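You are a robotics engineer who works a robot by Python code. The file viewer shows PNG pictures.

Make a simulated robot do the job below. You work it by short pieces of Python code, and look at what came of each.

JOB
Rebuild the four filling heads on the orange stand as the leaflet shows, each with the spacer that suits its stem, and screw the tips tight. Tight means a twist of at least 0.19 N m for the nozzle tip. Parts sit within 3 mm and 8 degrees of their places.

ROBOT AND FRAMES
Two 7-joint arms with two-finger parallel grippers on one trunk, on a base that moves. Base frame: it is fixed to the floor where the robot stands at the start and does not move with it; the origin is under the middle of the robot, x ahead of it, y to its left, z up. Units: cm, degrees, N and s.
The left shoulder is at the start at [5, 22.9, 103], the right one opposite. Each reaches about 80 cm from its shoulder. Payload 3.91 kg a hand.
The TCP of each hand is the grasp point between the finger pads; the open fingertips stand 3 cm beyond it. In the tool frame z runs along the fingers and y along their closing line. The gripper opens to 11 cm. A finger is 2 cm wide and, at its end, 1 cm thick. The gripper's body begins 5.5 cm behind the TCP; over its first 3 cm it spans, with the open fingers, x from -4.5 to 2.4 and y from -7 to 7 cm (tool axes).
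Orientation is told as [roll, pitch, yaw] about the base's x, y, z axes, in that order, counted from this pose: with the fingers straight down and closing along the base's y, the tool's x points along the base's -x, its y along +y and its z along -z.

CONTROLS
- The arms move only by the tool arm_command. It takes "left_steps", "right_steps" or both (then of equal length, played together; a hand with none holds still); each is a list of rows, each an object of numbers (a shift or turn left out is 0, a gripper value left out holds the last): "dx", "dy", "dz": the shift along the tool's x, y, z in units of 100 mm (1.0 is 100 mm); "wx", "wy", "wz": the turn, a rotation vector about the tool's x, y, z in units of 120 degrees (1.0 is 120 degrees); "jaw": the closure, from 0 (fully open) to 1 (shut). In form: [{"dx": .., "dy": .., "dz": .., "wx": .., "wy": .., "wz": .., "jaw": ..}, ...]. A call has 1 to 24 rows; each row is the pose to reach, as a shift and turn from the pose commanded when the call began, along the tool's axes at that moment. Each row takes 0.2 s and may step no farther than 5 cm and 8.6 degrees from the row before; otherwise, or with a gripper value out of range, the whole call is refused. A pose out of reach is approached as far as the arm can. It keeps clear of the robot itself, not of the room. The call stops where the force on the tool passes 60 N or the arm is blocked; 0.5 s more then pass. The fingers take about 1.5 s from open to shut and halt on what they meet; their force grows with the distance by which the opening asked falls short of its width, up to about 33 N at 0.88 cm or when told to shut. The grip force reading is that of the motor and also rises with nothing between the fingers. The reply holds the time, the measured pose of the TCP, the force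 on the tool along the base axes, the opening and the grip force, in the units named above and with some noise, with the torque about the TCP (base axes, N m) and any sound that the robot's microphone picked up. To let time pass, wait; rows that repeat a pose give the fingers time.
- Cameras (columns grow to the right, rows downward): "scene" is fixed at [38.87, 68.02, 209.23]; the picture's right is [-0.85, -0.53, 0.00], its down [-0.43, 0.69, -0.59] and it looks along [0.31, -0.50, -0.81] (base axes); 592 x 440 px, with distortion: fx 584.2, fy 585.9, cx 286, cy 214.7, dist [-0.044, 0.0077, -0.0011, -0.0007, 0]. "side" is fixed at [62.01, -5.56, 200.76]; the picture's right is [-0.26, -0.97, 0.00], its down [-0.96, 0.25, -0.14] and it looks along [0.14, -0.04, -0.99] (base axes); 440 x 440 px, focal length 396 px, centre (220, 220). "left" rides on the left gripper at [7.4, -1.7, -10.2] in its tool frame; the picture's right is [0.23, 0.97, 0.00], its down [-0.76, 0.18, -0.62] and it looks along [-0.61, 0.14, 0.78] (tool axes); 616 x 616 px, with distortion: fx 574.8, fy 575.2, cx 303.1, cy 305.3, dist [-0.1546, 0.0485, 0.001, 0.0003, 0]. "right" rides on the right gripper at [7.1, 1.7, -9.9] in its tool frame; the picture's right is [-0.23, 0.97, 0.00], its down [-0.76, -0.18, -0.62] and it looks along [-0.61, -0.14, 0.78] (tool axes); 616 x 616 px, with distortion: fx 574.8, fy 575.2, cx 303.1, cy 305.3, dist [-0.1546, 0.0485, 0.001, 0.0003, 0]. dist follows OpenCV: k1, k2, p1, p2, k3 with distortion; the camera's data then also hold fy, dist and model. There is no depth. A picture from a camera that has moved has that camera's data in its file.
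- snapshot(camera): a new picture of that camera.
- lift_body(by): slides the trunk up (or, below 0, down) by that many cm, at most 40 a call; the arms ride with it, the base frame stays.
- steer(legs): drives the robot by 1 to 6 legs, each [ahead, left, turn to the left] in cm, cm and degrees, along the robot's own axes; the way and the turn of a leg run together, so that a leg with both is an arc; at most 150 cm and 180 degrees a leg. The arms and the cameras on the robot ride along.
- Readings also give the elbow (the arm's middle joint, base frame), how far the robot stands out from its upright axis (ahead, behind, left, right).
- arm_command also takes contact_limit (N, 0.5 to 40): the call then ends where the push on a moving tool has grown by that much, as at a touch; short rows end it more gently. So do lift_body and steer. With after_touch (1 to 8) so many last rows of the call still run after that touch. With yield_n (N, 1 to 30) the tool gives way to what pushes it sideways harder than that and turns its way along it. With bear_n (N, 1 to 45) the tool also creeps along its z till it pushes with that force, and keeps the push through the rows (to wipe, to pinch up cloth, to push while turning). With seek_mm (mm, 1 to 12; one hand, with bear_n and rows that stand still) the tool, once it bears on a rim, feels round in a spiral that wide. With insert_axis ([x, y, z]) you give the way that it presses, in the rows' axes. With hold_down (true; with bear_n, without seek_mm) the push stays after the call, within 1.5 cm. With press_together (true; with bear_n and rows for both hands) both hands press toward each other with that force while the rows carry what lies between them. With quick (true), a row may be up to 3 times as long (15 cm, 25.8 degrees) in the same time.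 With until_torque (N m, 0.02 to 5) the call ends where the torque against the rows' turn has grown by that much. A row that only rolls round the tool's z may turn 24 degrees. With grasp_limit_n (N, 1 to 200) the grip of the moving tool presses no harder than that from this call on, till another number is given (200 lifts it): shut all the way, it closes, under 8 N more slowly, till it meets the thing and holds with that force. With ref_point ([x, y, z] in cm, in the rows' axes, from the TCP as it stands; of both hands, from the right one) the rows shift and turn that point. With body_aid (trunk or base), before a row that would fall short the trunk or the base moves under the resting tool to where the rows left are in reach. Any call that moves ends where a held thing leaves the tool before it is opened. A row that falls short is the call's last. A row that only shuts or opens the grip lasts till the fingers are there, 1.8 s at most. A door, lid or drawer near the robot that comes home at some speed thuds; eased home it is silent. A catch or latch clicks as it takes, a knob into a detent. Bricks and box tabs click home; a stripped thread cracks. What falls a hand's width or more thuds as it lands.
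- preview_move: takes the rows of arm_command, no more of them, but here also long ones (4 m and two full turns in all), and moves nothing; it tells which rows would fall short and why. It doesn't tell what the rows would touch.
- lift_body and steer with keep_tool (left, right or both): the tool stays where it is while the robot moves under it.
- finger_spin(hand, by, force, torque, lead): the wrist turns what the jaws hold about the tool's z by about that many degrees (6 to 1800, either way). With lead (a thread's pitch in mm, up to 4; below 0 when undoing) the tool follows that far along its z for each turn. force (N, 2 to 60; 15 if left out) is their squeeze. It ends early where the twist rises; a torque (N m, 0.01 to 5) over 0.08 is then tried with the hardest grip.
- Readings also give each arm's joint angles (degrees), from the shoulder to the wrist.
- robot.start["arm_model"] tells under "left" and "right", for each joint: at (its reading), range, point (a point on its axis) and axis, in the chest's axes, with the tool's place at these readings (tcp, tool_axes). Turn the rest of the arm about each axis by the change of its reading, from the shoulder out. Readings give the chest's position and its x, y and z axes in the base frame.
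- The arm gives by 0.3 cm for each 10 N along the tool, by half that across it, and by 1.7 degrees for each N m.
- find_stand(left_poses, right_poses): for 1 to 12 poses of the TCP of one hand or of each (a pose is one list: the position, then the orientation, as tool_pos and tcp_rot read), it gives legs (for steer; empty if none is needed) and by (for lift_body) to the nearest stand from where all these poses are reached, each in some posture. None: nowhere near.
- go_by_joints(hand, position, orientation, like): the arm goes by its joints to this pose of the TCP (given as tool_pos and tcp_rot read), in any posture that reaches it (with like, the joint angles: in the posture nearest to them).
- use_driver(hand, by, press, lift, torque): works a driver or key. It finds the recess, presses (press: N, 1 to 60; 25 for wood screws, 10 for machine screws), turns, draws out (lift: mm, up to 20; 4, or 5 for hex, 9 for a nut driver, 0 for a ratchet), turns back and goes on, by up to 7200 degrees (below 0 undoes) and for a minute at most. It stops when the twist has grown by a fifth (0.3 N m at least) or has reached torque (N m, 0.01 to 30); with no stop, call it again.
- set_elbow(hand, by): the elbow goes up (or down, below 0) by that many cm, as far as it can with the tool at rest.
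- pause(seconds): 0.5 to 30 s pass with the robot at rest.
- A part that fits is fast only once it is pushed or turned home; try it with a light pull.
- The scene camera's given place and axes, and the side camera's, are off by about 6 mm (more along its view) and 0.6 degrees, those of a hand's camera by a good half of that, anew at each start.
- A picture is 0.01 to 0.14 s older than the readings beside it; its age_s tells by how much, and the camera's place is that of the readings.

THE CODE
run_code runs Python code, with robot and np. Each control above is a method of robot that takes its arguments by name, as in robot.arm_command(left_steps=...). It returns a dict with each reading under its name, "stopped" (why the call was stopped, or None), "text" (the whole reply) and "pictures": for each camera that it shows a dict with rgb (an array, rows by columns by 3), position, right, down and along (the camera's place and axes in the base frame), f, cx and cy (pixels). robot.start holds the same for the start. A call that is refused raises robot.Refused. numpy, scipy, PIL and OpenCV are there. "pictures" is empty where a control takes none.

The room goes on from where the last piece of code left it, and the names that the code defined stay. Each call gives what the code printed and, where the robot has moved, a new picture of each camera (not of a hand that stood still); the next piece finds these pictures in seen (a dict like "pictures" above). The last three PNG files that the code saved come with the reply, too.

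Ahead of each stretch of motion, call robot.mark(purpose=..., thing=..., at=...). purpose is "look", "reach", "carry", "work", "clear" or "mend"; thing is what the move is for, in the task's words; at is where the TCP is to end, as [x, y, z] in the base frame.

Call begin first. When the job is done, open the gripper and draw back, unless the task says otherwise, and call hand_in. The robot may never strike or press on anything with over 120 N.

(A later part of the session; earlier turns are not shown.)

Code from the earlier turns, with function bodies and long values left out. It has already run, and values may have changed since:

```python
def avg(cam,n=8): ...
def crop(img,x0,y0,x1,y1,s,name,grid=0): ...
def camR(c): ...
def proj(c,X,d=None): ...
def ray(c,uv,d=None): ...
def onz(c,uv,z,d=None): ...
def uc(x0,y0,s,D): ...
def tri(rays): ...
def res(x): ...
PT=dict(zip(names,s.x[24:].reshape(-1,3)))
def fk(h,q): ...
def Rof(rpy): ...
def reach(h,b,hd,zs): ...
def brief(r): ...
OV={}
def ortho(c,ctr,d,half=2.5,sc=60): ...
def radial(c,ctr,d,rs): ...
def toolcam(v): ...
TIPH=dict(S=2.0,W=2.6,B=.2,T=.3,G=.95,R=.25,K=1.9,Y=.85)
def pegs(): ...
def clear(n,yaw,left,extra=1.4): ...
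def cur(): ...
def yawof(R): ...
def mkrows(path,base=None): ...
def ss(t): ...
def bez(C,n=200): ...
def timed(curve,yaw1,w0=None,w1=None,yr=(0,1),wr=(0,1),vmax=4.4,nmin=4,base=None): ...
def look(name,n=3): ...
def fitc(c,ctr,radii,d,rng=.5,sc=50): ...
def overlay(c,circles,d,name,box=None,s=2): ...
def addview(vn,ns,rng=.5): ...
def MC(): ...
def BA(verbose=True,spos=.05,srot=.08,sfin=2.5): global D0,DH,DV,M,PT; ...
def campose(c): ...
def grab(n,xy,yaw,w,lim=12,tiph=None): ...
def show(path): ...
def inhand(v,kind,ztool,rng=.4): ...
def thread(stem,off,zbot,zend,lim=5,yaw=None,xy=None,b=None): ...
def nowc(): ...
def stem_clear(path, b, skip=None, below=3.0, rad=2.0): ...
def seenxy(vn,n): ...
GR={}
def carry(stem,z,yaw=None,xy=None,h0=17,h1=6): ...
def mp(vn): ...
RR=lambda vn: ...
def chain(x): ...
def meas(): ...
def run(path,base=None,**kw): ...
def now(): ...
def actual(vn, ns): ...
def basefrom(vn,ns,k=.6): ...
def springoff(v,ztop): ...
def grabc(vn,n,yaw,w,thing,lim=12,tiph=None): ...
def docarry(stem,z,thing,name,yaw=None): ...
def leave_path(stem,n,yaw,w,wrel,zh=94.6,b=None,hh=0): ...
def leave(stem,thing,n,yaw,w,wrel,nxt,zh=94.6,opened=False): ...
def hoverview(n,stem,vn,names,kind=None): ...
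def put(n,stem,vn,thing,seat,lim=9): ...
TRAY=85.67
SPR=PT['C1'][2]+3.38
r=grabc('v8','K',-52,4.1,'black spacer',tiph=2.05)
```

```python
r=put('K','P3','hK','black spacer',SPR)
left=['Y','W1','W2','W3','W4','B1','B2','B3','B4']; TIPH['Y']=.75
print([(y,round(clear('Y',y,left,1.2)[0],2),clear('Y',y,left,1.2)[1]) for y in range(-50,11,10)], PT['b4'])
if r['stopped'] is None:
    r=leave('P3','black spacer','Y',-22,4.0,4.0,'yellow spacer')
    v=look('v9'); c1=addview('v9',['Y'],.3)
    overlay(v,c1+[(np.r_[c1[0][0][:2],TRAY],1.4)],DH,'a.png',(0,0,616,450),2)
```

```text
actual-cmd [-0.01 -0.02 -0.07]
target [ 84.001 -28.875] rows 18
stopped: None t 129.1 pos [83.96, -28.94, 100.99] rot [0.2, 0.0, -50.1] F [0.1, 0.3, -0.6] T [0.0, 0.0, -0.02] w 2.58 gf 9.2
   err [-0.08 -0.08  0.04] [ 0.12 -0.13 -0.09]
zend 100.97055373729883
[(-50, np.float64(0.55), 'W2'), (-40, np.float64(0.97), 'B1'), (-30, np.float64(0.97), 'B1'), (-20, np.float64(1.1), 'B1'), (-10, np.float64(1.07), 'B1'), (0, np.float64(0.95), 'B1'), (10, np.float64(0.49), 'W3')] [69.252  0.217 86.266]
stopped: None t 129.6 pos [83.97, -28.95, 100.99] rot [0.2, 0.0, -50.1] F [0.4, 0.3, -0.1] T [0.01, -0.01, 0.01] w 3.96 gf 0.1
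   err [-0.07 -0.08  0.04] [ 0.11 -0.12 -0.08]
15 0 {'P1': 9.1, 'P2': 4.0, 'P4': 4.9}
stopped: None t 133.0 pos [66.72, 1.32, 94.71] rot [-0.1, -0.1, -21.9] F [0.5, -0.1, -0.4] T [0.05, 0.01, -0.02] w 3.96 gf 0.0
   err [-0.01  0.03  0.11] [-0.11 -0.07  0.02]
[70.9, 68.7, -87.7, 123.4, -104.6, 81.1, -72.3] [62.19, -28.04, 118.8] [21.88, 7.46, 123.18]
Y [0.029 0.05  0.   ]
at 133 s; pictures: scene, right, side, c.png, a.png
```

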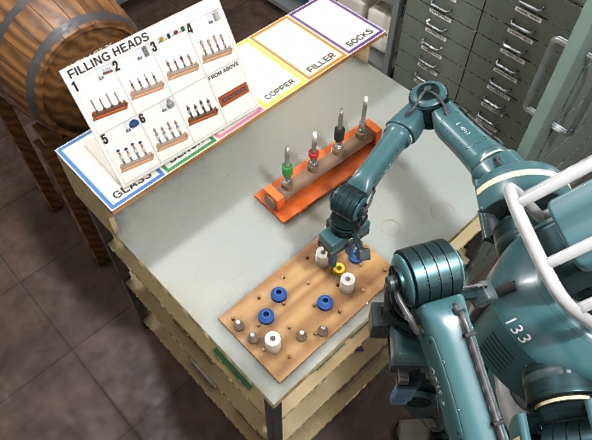

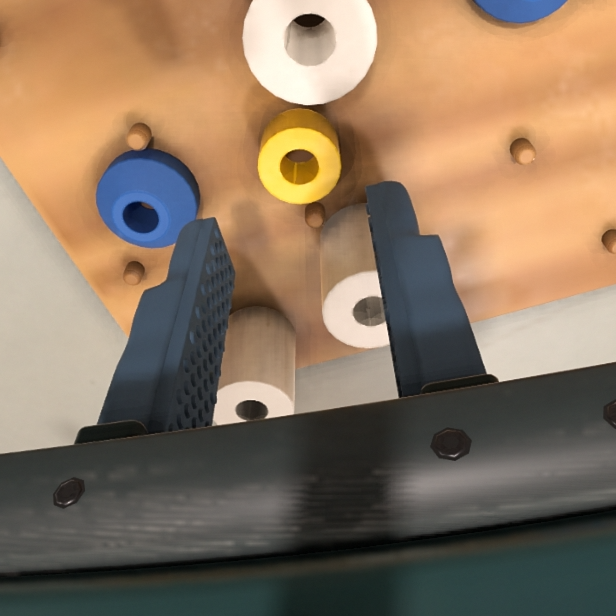

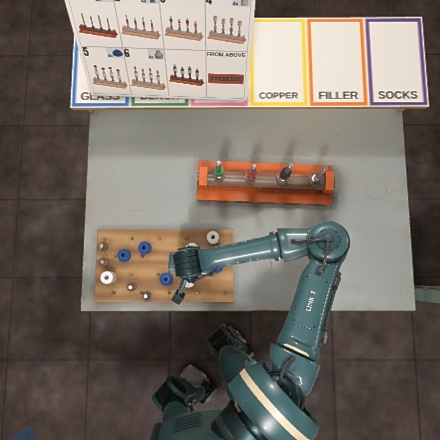

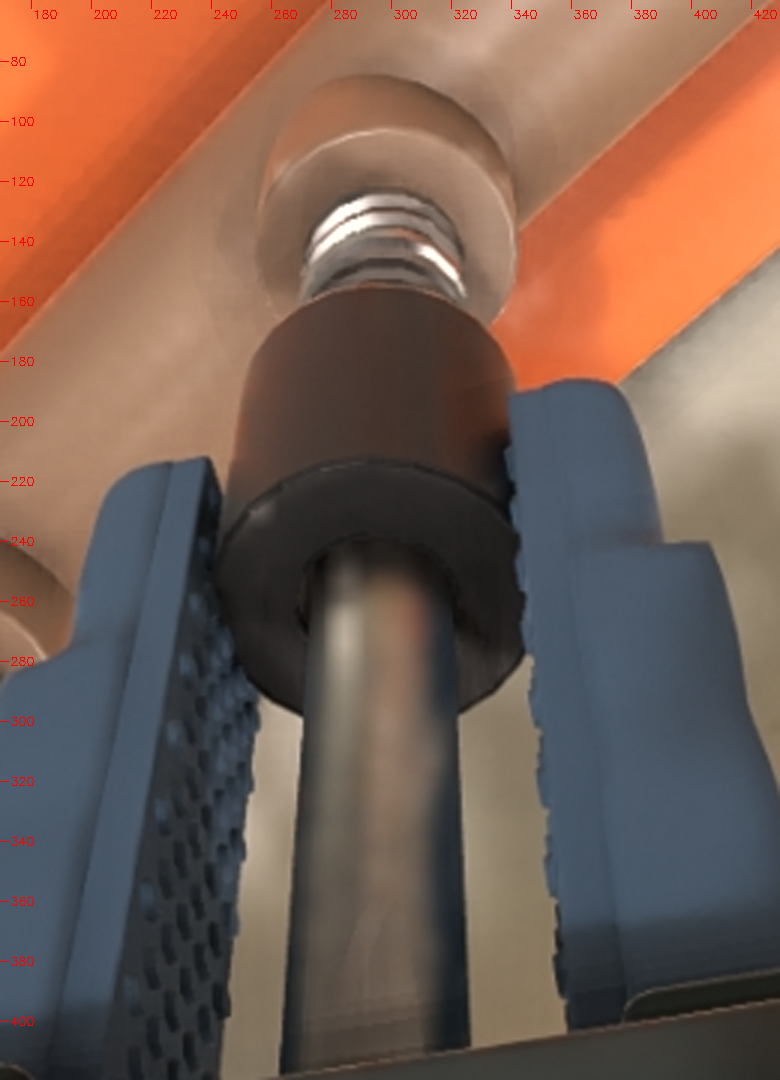

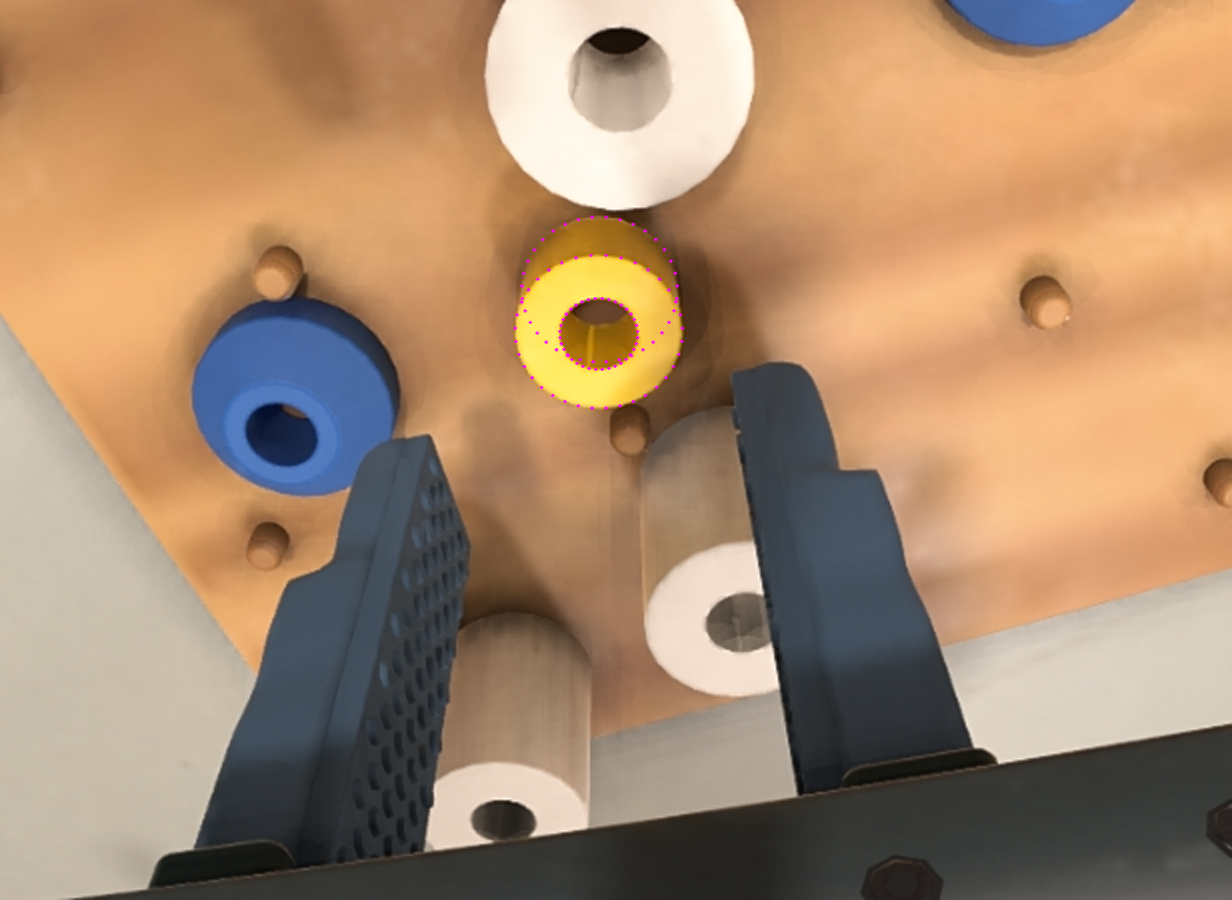

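```python
addview('v9',['B1','W3','W1','W2'],.3)
BA(['P1','P2','P3','P4','W1','W2','W3','W4','Y'],spos=.07,srot=.05)
r=grabc('v9','Y',-22,4.0,'yellow spacer',tiph=.7)
if r['stopped'] is None and 2.5<r['right_grip_width']<3:
    show(carry('P4',112.5)[0][:5])
    v=docarry('P4',PT['P4'][2]+GR['Y']['zbot']+4.3,'yellow spacer','hY')
    hoverview('Y','P4','hY',['P4'])
```

```text
B1 [0.004 0.081 0.   ]
W3 [0.039 0.06  0.   ]
W1 [-0.027  0.082  0.   ]
W2 [0.006 0.073 0.   ]
rms 0.59 DH [ 0.112 -0.309 -1.09   0.146 -0.136  0.183] +- [0.032 0.037 0.072 0.061 0.058 0.056]
finger res [-0.2 -0.1  1.6  2.5 -3.7 -0.5 -3.1  3.1  1.9 -1.3  2.7  1.1 -4.5  0.4]
v0 [-0.028 -0.058 -0.032 -0.022  0.024 -0.013] px 0.45 c5 0.61
v1 [ 0.056 -0.101 -0.042 -0.041  0.002 -0.02 ] px 0.38 a4 1.07
v2 [-0.009 -0.011 -0.052  0.027 -0.002 -0.009] px 0.52 b3 1.26
h1 [-0.037 -0.04  -0.05  -0.033  0.009 -0.008] px 0.36 P2 0.88
g1 [-0.014  0.009 -0.006  0.007 -0.004  0.012] px 0.75 c5 1.38
i1 [-0.044  0.009 -0.062  0.001  0.027 -0.018] px 0.32 C3 0.43
v3 [-0.007  0.021  0.016 -0.015  0.     0.032] px 0.63 b3 1.11
h2 [ 0.028 -0.146  0.042 -0.031 -0.008  0.007] px 0.5 P4 1.12
i2 [ 0.048 -0.041  0.05   0.019 -0.026  0.007] px 0.26 C3 0.4
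v4 [ 0.03  -0.03   0.072  0.001 -0.021  0.022] px 0.19 T2 0.36
h3 [-0.017  0.133  0.014  0.017 -0.012 -0.017] px 0.29 C3 0.37
v5 [ 0.03   0.074  0.     0.02  -0.011  0.02 ] px 0.34 S4 0.49
i3 [ 0.025  0.037 -0.009  0.008 -0.003  0.   ] px 0.11 C4 0.12
h4 [ 0.041 -0.042  0.024  0.018 -0.011  0.002] px 0.34 P4 0.44
v6 [ 0.126  0.02   0.013 -0.008 -0.006 -0.011] px 0.32 d5 0.59
i4 [-0.009 -0.02  -0.005 -0.004  0.002  0.   ] px 0.04 C4 0.04
hG [-0.031  0.07  -0.03   0.015  0.01   0.005] px 0.27 P2 0.35
v7 [-0.051 -0.041  0.013 -0.003  0.019 -0.027] px 0.32 T2 0.72
hR [ 0.03   0.025  0.021  0.005 -0.01   0.012] px 0.3 P3 0.36
v8 [ 0.06   0.     0.01  -0.    -0.009 -0.003] px 0.06 K 0.07
hK [-0.021 -0.047 -0.065 -0.007  0.011  0.   ] px 0.32 P4 0.34
v9 [-0.061  0.018 -0.029  0.006  0.004  0.01 ] px 0.17 B1 0.29
P1 [ 89.395 -11.695 105.314] [0.041 0.045 0.104]
P2 [ 86.694 -20.267 103.701] [0.036 0.043 0.085]
P3 [ 83.991 -28.841 106.047] [0.035 0.047 0.083]
P4 [ 81.287 -37.416 104.436] [0.038 0.057 0.088]
W1 [73.092 -5.525 90.173] [0.05  0.049 0.079]
W2 [71.421  0.994 90.176] [0.043 0.038 0.078]
W3 [62.958  4.268 90.174] [0.036 0.035 0.077]
W4 [69.827 25.887 90.174] [0.045 0.046 0.076]
Y [66.715  1.276 87.447] [0.036 0.035 0.079]
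   actual-cmd [-0.05 -0.03  0.1 ]
stopped: None t 136.0 pos [66.71, 1.28, 89.34] rot [0.0, -0.1, -21.9] F [0.5, 0.4, -0.4] T [-0.01, -0.01, 0.02] w 2.73 gf 9.8
   err [-0.11  0.02 -0.01] [-0.03 -0.08  0.02]
aim [66.715  1.276 89.37 ] got [66.639  1.312 89.302]
{'ztop': np.float64(1.8771820562258625), 'zbot': np.float64(3.654643603367788)}
[66.7  1.3 90.4] -22.0 None
[66.8  1.2 92.6] -22.0 None
[66.9  0.9 95.9] -22.0 None
[67.4 -0.4 99.9] -23.3 None
[ 68.1  -2.4 103.4] -25.3 None
17 0 {'P1': 13.4, 'P2': 7.9, 'P3': 4.1}
stopped: None t 139.8 pos [81.25, -37.4, 112.42] rot [0.0, 0.4, -49.8] F [-0.1, -0.4, 0.0] T [0.01, 0.0, 0.02] w 2.73 gf 9.7
   err [-0.03  0.05 -0.04] [0.29 0.18 0.25]
[84.3, 95.6, -68.6, 69.8, -94.8, 105.0, -126.6] [52.27, -37.23, 123.85] [21.9, 7.39, 122.95]
P4 [0.108 0.105 0.   ]
in hand [-0.1    0.008  1.877]
at 140 s; pictures: scene, right, side, a.png, b.png
```

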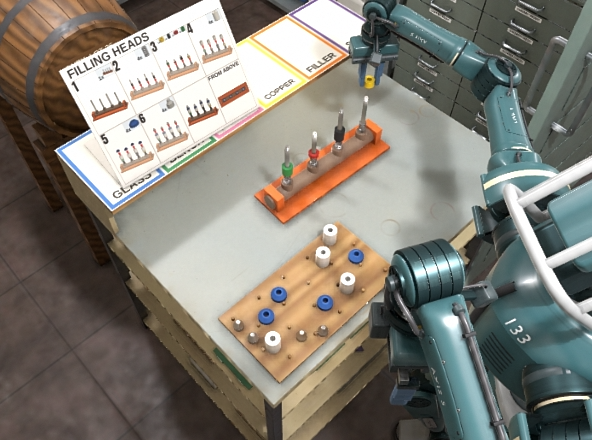

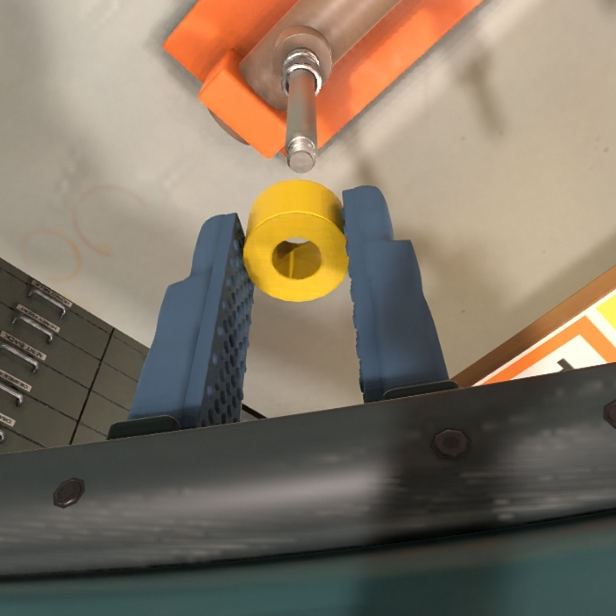

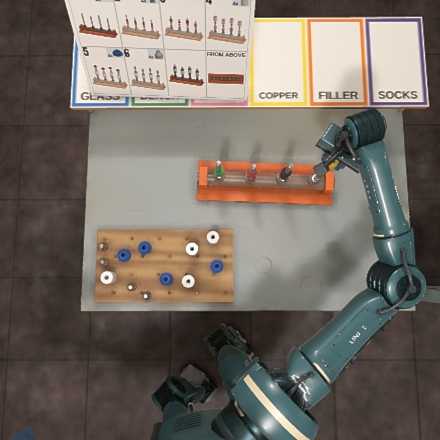

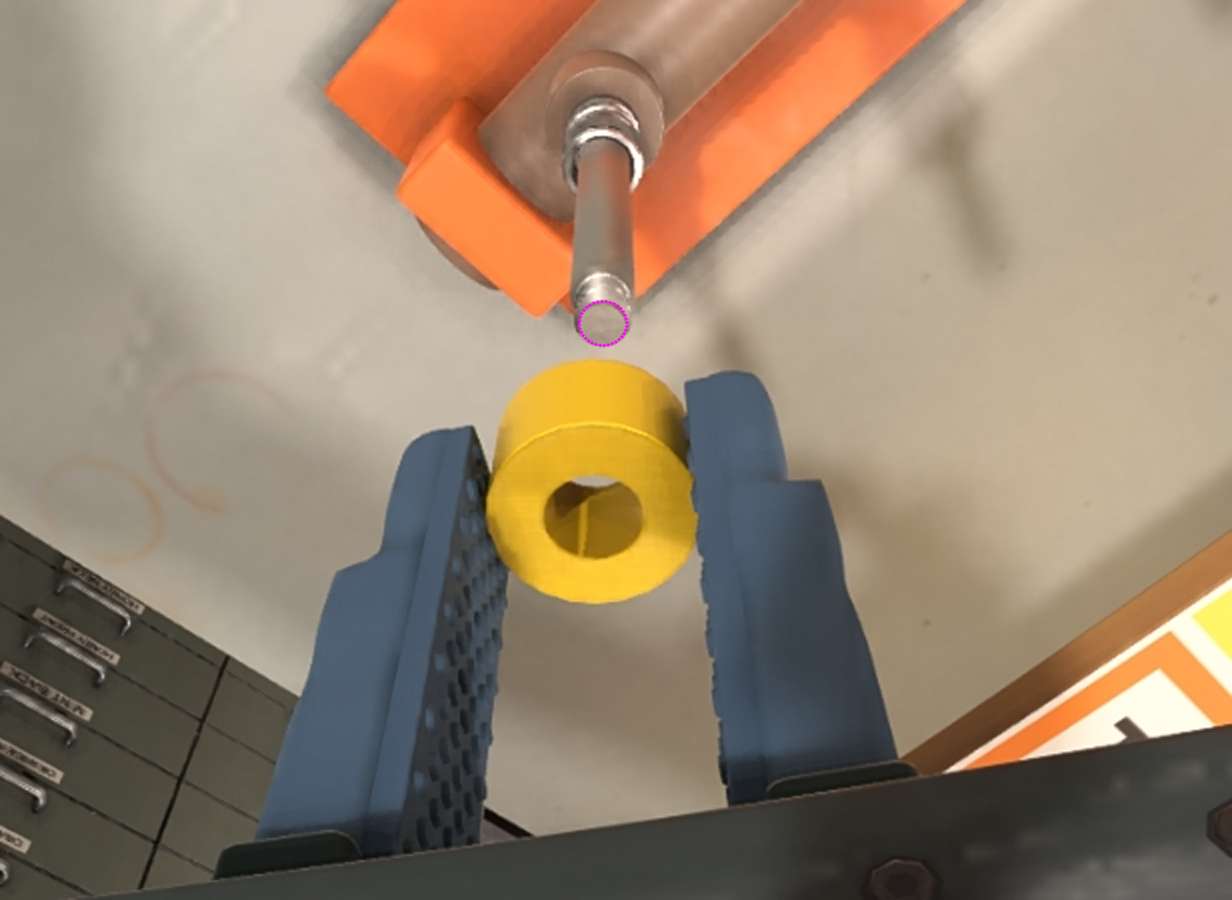

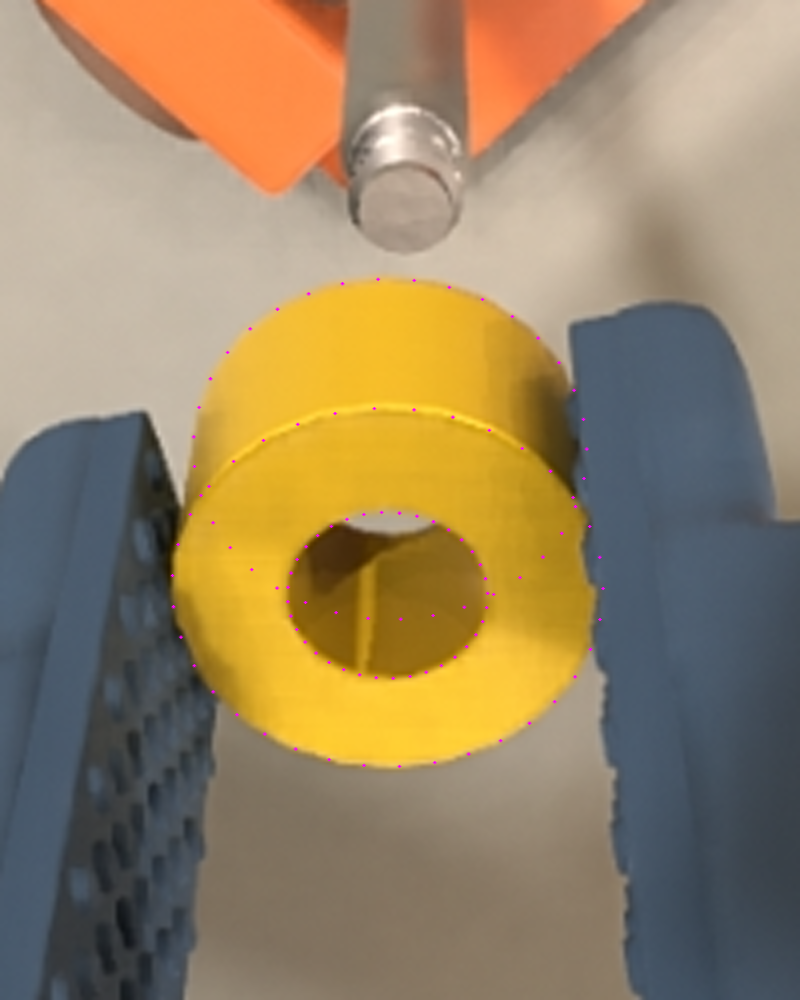

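```python
r=put('Y','P4','hY','yellow spacer',SPR)
if r['stopped'] is None:
    r=leave('P4','yellow spacer','W1',-50,4.8,4.1,'first white sleeve',zh=95.4)
    v=look('v10'); c1=addview('v10',['W1'],.3)
    overlay(v,c1+[(np.r_[c1[0][0][:2],TRAY],1.7)],DH,'a.png',(0,0,616,450),2)
    sc=avg('scene',6); crop(sc['rgb'],245,85,400,230,6,'b.png')
```

```text
actual-cmd [-0.14  0.01 -0.03]
target [ 81.217 -37.344] rows 17
stopped: None t 145.8 pos [81.28, -37.43, 99.21] rot [0.1, 0.3, -49.8] F [-0.6, -0.2, 0.1] T [-0.01, 0.02, 0.03] w 2.73 gf 9.4
   err [-0.03 -0.08 -0.15] [0.21 0.1  0.24]
zend 99.33571254224687
stopped: None t 146.3 pos [81.29, -37.43, 99.21] rot [0.0, 0.2, -50.3] F [-0.3, -0.1, 0.0] T [-0.02, 0.0, -0.02] w 4.13 gf 0.1
   err [ 0.04 -0.1  -0.1 ] [ 0.14  0.09 -0.33]
15 1.5 {'P1': 9.7, 'P2': 5.1, 'P3': 2.2}
stopped: None t 149.8 pos [73.13, -5.55, 95.45] rot [-0.4, -0.2, -49.9] F [0.0, -0.1, -0.3] T [0.0, -0.01, -0.02] w 4.98 gf 0.1
   err [ 0.1   0.07 -0.05] [-0.36  0.13  0.1 ]
[62.0, 77.0, -75.6, 113.3, -100.8, 81.0, -63.7] [59.66, -31.73, 119.66] [21.88, 7.49, 123.32]
W1 [0.198 0.133 0.   ]
at 150 s; pictures: scene, right, side, c.png, a.png, b.png
```

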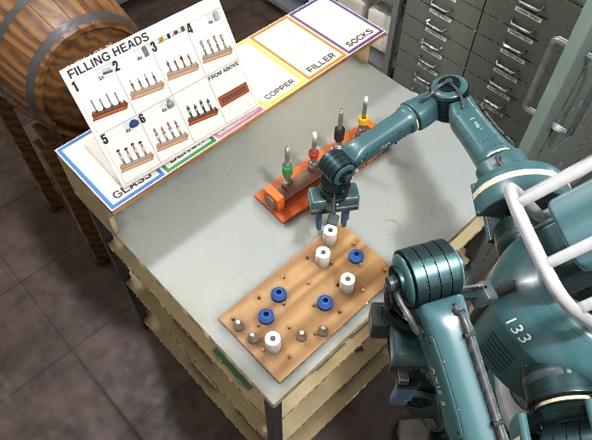

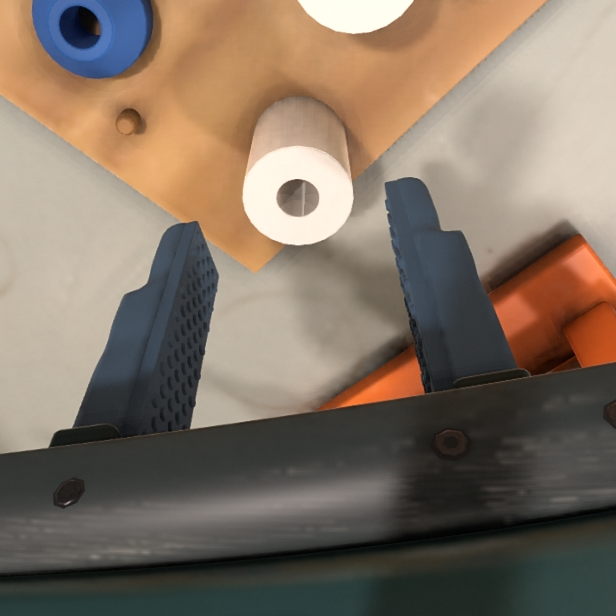

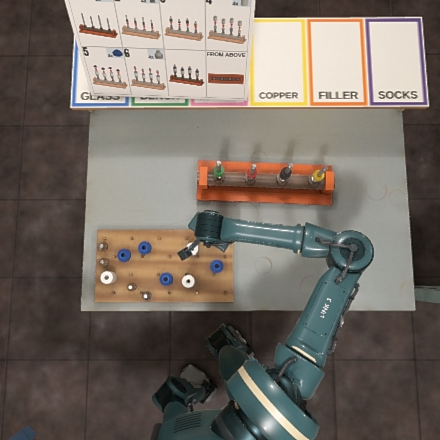

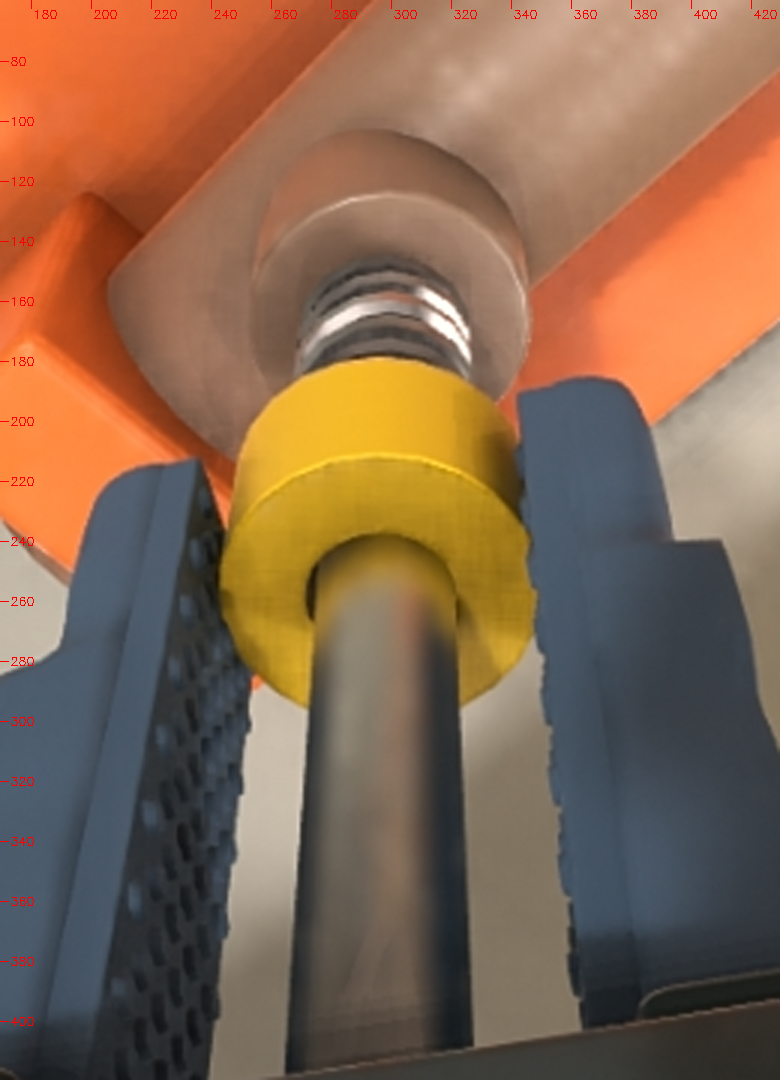

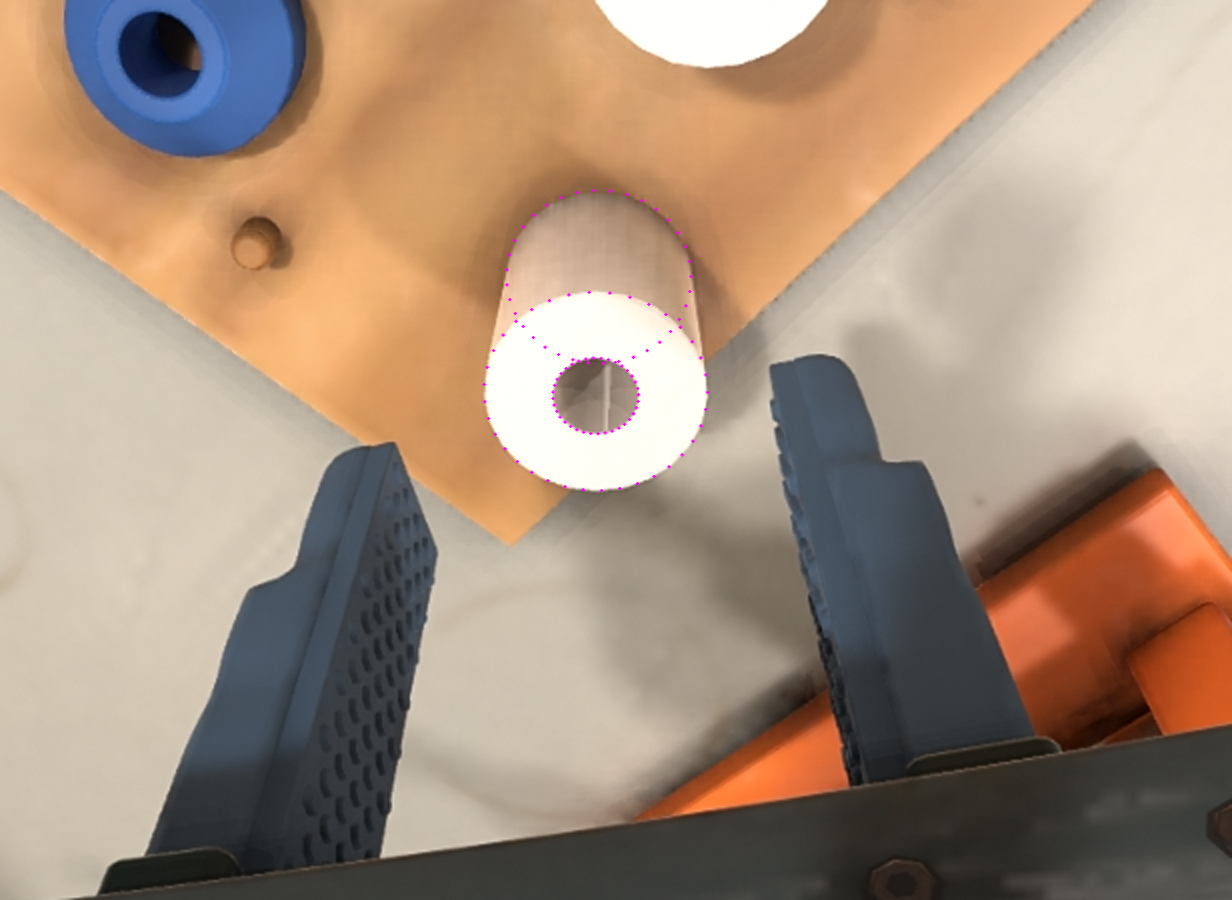

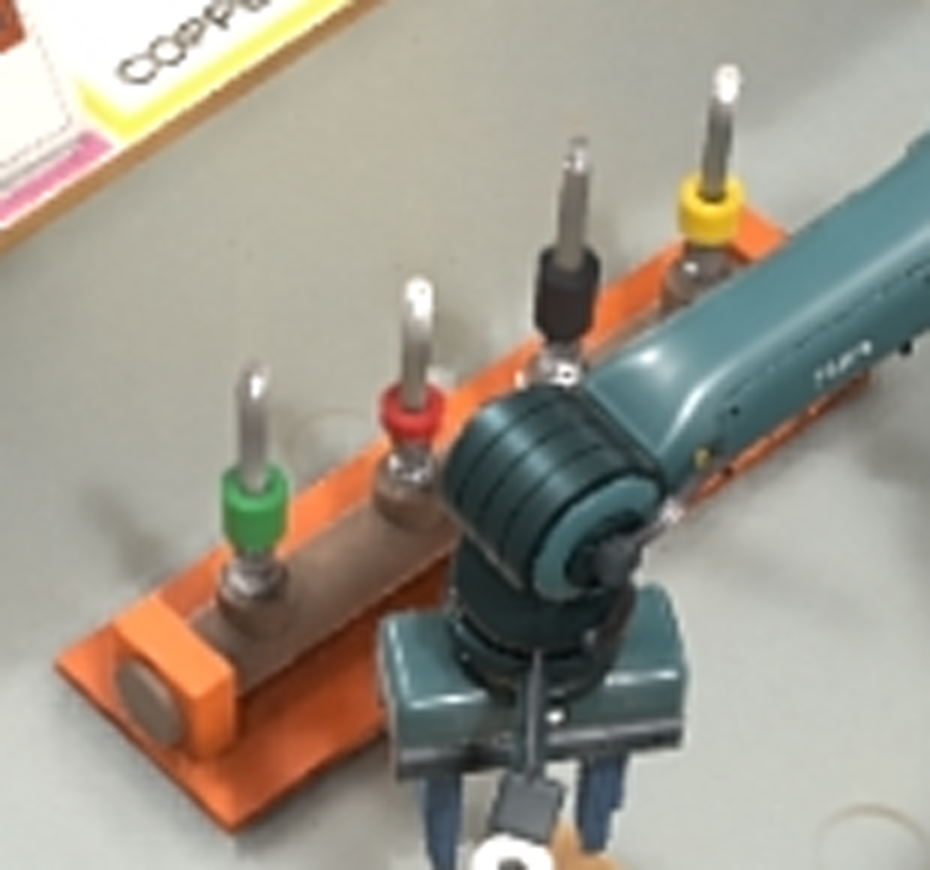

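```python
addview('v10',['B1'],.35); OV['v10'].update(uc(0,0,2,dict(cFR=(510,546),b5=(253,250))))
BA(['P1','P2','P3','P4','W1','W2'],spos=.07,srot=.05)
TIPH['W']=1.4
r=grabc('v10','W1',-50,4.8,'first white sleeve')
if r['stopped'] is None and 3.0<r['right_grip_width']<3.6:
    v=docarry('P1',PT['P1'][2]+GR['W1']['zbot']+5.0,'first white sleeve','hW1')
    hoverview('W1','P1','hW1',['P1','P2'])
```

```text
B1 [0.223 0.11  0.   ]
rms 0.6 DH [ 0.097 -0.29  -1.087  0.127 -0.152  0.203] +- [0.031 0.036 0.071 0.059 0.057 0.055]
finger res [-0.1 -0.2  1.6  2.5 -3.4 -0.5 -2.8  3.2  2.1 -1.3  2.9  1.1 -4.3  0.4]
v0 [-0.028 -0.041 -0.035 -0.018  0.027 -0.017] px 0.62 cFR 1.43
v1 [ 0.053 -0.103 -0.036 -0.038  0.003 -0.025] px 0.39 a4 1.07
v2 [-0.012 -0.009 -0.059  0.026  0.001 -0.008] px 0.49 b3 1.17
h1 [-0.036 -0.041 -0.051 -0.033  0.007 -0.01 ] px 0.35 P2 0.87
g1 [-0.019  0.007 -0.008  0.006 -0.005  0.014] px 0.75 c5 1.38
i1 [-0.042  0.009 -0.068  0.002  0.027 -0.018] px 0.32 C3 0.44
v3 [ 0.008  0.02   0.021 -0.014 -0.002  0.029] px 0.63 b3 1.13
h2 [ 0.036 -0.15   0.041 -0.031 -0.01   0.006] px 0.51 P4 1.12
i2 [ 0.057 -0.042  0.043  0.018 -0.026  0.007] px 0.26 C3 0.39
v4 [ 0.041 -0.031  0.076  0.002 -0.022  0.021] px 0.2 T2 0.36
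h3 [-0.002  0.125  0.016  0.019 -0.014 -0.017] px 0.28 C3 0.37
v5 [ 0.033  0.076  0.005  0.02  -0.012  0.02 ] px 0.34 S4 0.49
i3 [ 0.04   0.032 -0.011  0.007 -0.005 -0.   ] px 0.13 C3 0.13
h4 [ 0.064 -0.052  0.023  0.018 -0.014  0.002] px 0.37 P4 0.49
v6 [ 0.144  0.028  0.01  -0.004 -0.008 -0.009] px 0.33 d5 0.63
i4 [ 0.012 -0.028 -0.007 -0.005 -0.002 -0.001] px 0.05 C4 0.05
hG [-0.03   0.069 -0.03   0.015  0.01   0.005] px 0.26 P2 0.34
v7 [-0.05  -0.044  0.012 -0.003  0.019 -0.029] px 0.33 T2 0.73
hR [ 0.038  0.021  0.019  0.004 -0.011  0.012] px 0.3 P3 0.36
v8 [ 0.076 -0.004  0.012 -0.001 -0.011 -0.004] px 0.07 K 0.07
hK [-0.006 -0.054 -0.065 -0.008  0.008 -0.   ] px 0.32 P4 0.33
v9 [-0.042  0.017 -0.013  0.005 -0.001  0.015] px 0.22 B1 0.36
hY [-0.109  0.026  0.006  0.005  0.013  0.003] px 0.14 P4 0.14
v10 [-0.202 -0.    -0.012 -0.009  0.012  0.006] px 0.22 cFR 0.29
P1 [ 89.387 -11.702 105.336] [0.041 0.045 0.104]
P2 [ 86.692 -20.268 103.721] [0.036 0.042 0.084]
P3 [ 83.995 -28.836 106.065] [0.035 0.045 0.082]
P4 [ 81.298 -37.404 104.453] [0.038 0.054 0.087]
W1 [73.098 -5.5   90.183] [0.042 0.04  0.078]
W2 [71.432  0.995 90.185] [0.042 0.037 0.078]
   actual-cmd [-0.03  0.08 -0.09]
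stopped: None t 152.9 pos [73.12, -5.48, 89.99] rot [0.1, 0.0, -50.1] F [-0.6, 0.2, 0.0] T [0.02, 0.0, 0.04] w 3.34 gf 9.2
   err [ 0.02  0.1  -0.08] [ 0.08 -0.04 -0.02]
aim [73.098 -5.5   90.07 ] got [73.135 -5.449 90.039]
{'ztop': np.float64(-0.13423309006691397), 'zbot': np.float64(4.379145937174485)}
11 0 {'P2': 5.8, 'P3': 14.8, 'P4': 23.7}
stopped: None t 155.5 pos [89.61, -11.83, 114.75] rot [0.0, 0.1, -50.1] F [0.1, 0.5, -0.3] T [-0.02, 0.02, -0.02] w 3.37 gf 9.5
   err [ 0.21 -0.14  0.06] [ 0.12  0.1  -0.01]
[91.6, 63.4, -71.0, 67.0, -97.4, 109.0, -97.6] [64.5, -25.53, 123.97] [21.88, 7.44, 123.19]
P1 [-0.016  0.     0.   ]
P2 [-0.001  0.061  0.   ]
in hand [-0.117  0.018 -0.134]
at 156 s; pictures: scene, right, side, a.png, b.png
```

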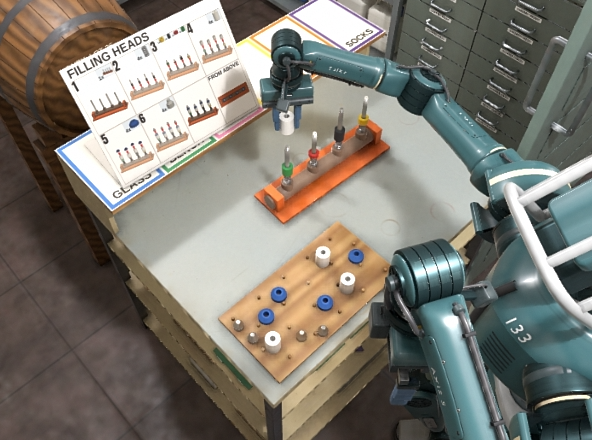

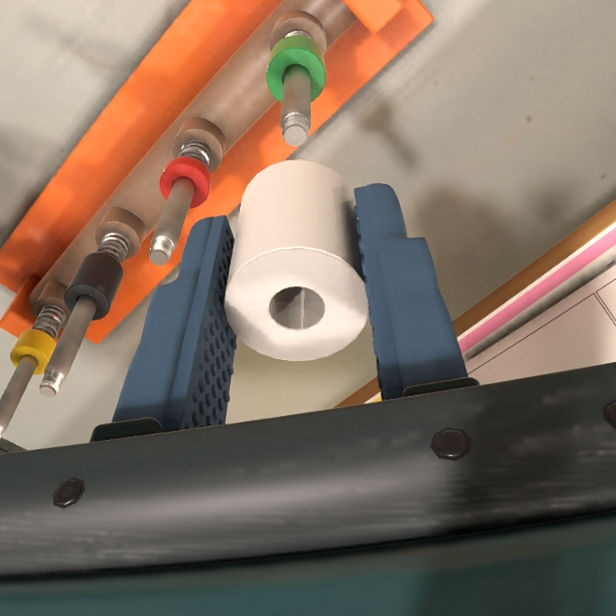

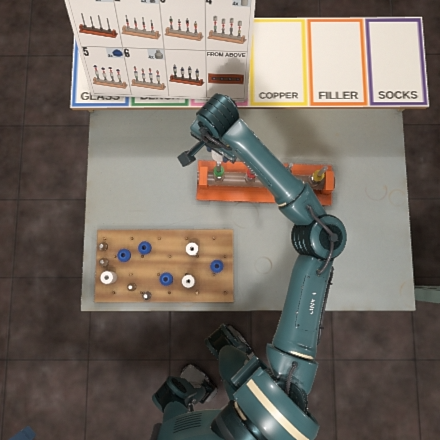

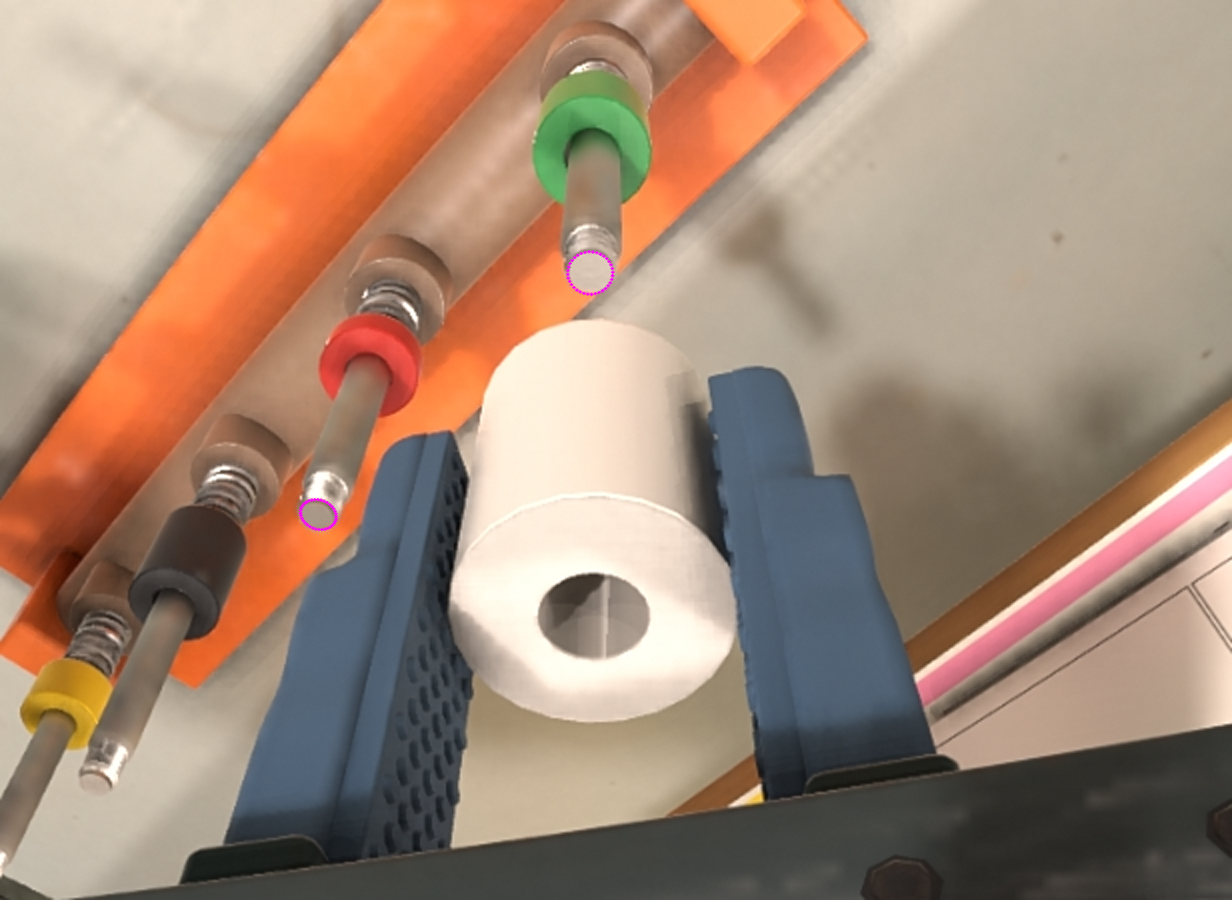

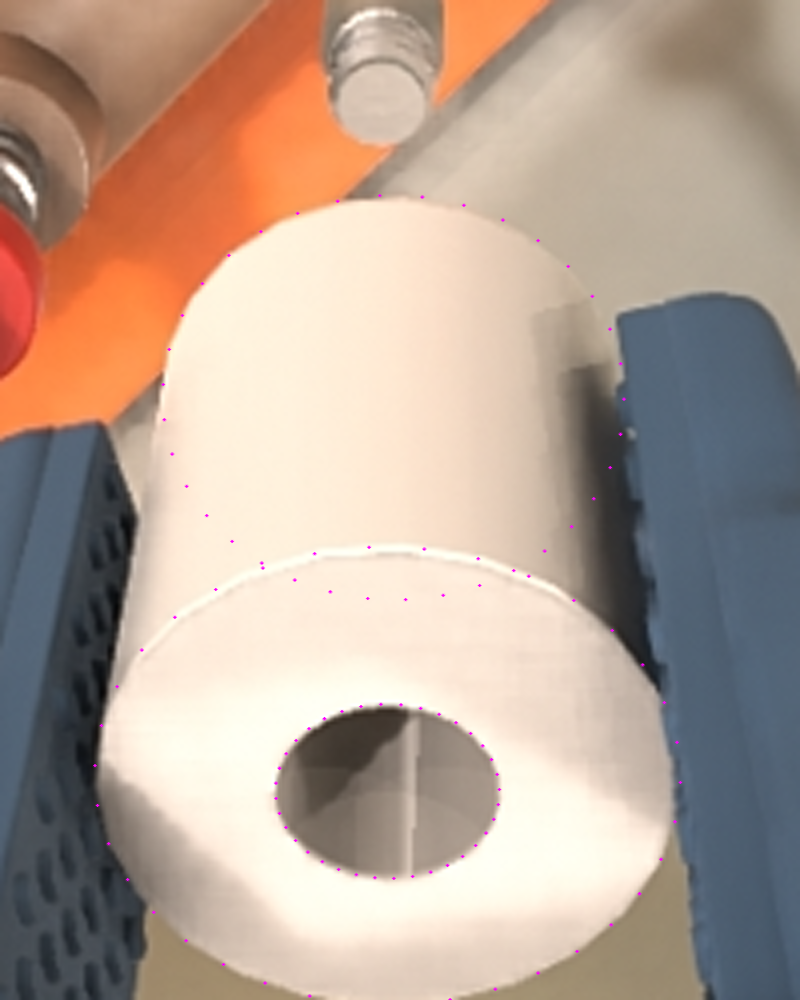

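```python
SH=dict(P1=2.6,P2=1.0,P3=3.4,P4=1.8)
r=put('W1','P1','hW1','first white sleeve',SPR+SH['P1'])
if r['stopped'] is None:
    r=leave('P1','first white sleeve','W2',-50,4.8,4.8,'second white sleeve',zh=95.4)
    v=look('v11'); c1=addview('v11',['W2'],.35)
    overlay(v,c1+[(np.r_[c1[0][0][:2],TRAY],1.7)],DH,'a.png',(0,0,616,450),2)
```

```text
actual-cmd [ 0.18 -0.13  0.08]
target [ 89.299 -11.624] rows 15
stopped: None t 161.2 pos [89.28, -11.45, 102.51] rot [0.2, 0.0, -50.1] F [0.6, -1.4, 4.4] T [-0.08, -0.04, 0.0] w 3.37 gf 9.5
   err [ 0.1  -0.05  0.1 ] [ 0.14 -0.13 -0.06]
zend 102.4373804700021
stopped: None t 162.1 pos [89.28, -11.45, 102.5] rot [0.1, 0.0, -50.1] F [-0.2, 0.1, 0.0] T [0.01, 0.0, 0.02] w 4.76 gf 0.1
   err [ 0.08 -0.05  0.08] [ 0.07 -0.01 -0.05]
11 0 {'P2': 4.6, 'P3': 13.6, 'P4': 22.5}
stopped: None t 164.7 pos [71.26, 0.69, 95.13] rot [0.0, 0.0, -50.1] F [0.1, 0.5, 0.4] T [-0.05, 0.03, 0.06] w 4.76 gf 0.0
   err [-0.15 -0.27 -0.28] [ 0.   -0.01 -0.03]
[67.4, 67.5, -80.2, 114.2, -102.4, 83.4, -53.4] [62.67, -27.7, 117.99] [21.93, 7.47, 122.96]
W2 [-0.137 -0.048  0.   ]
at 165 s; pictures: scene, right, side, c.png, a.png
```

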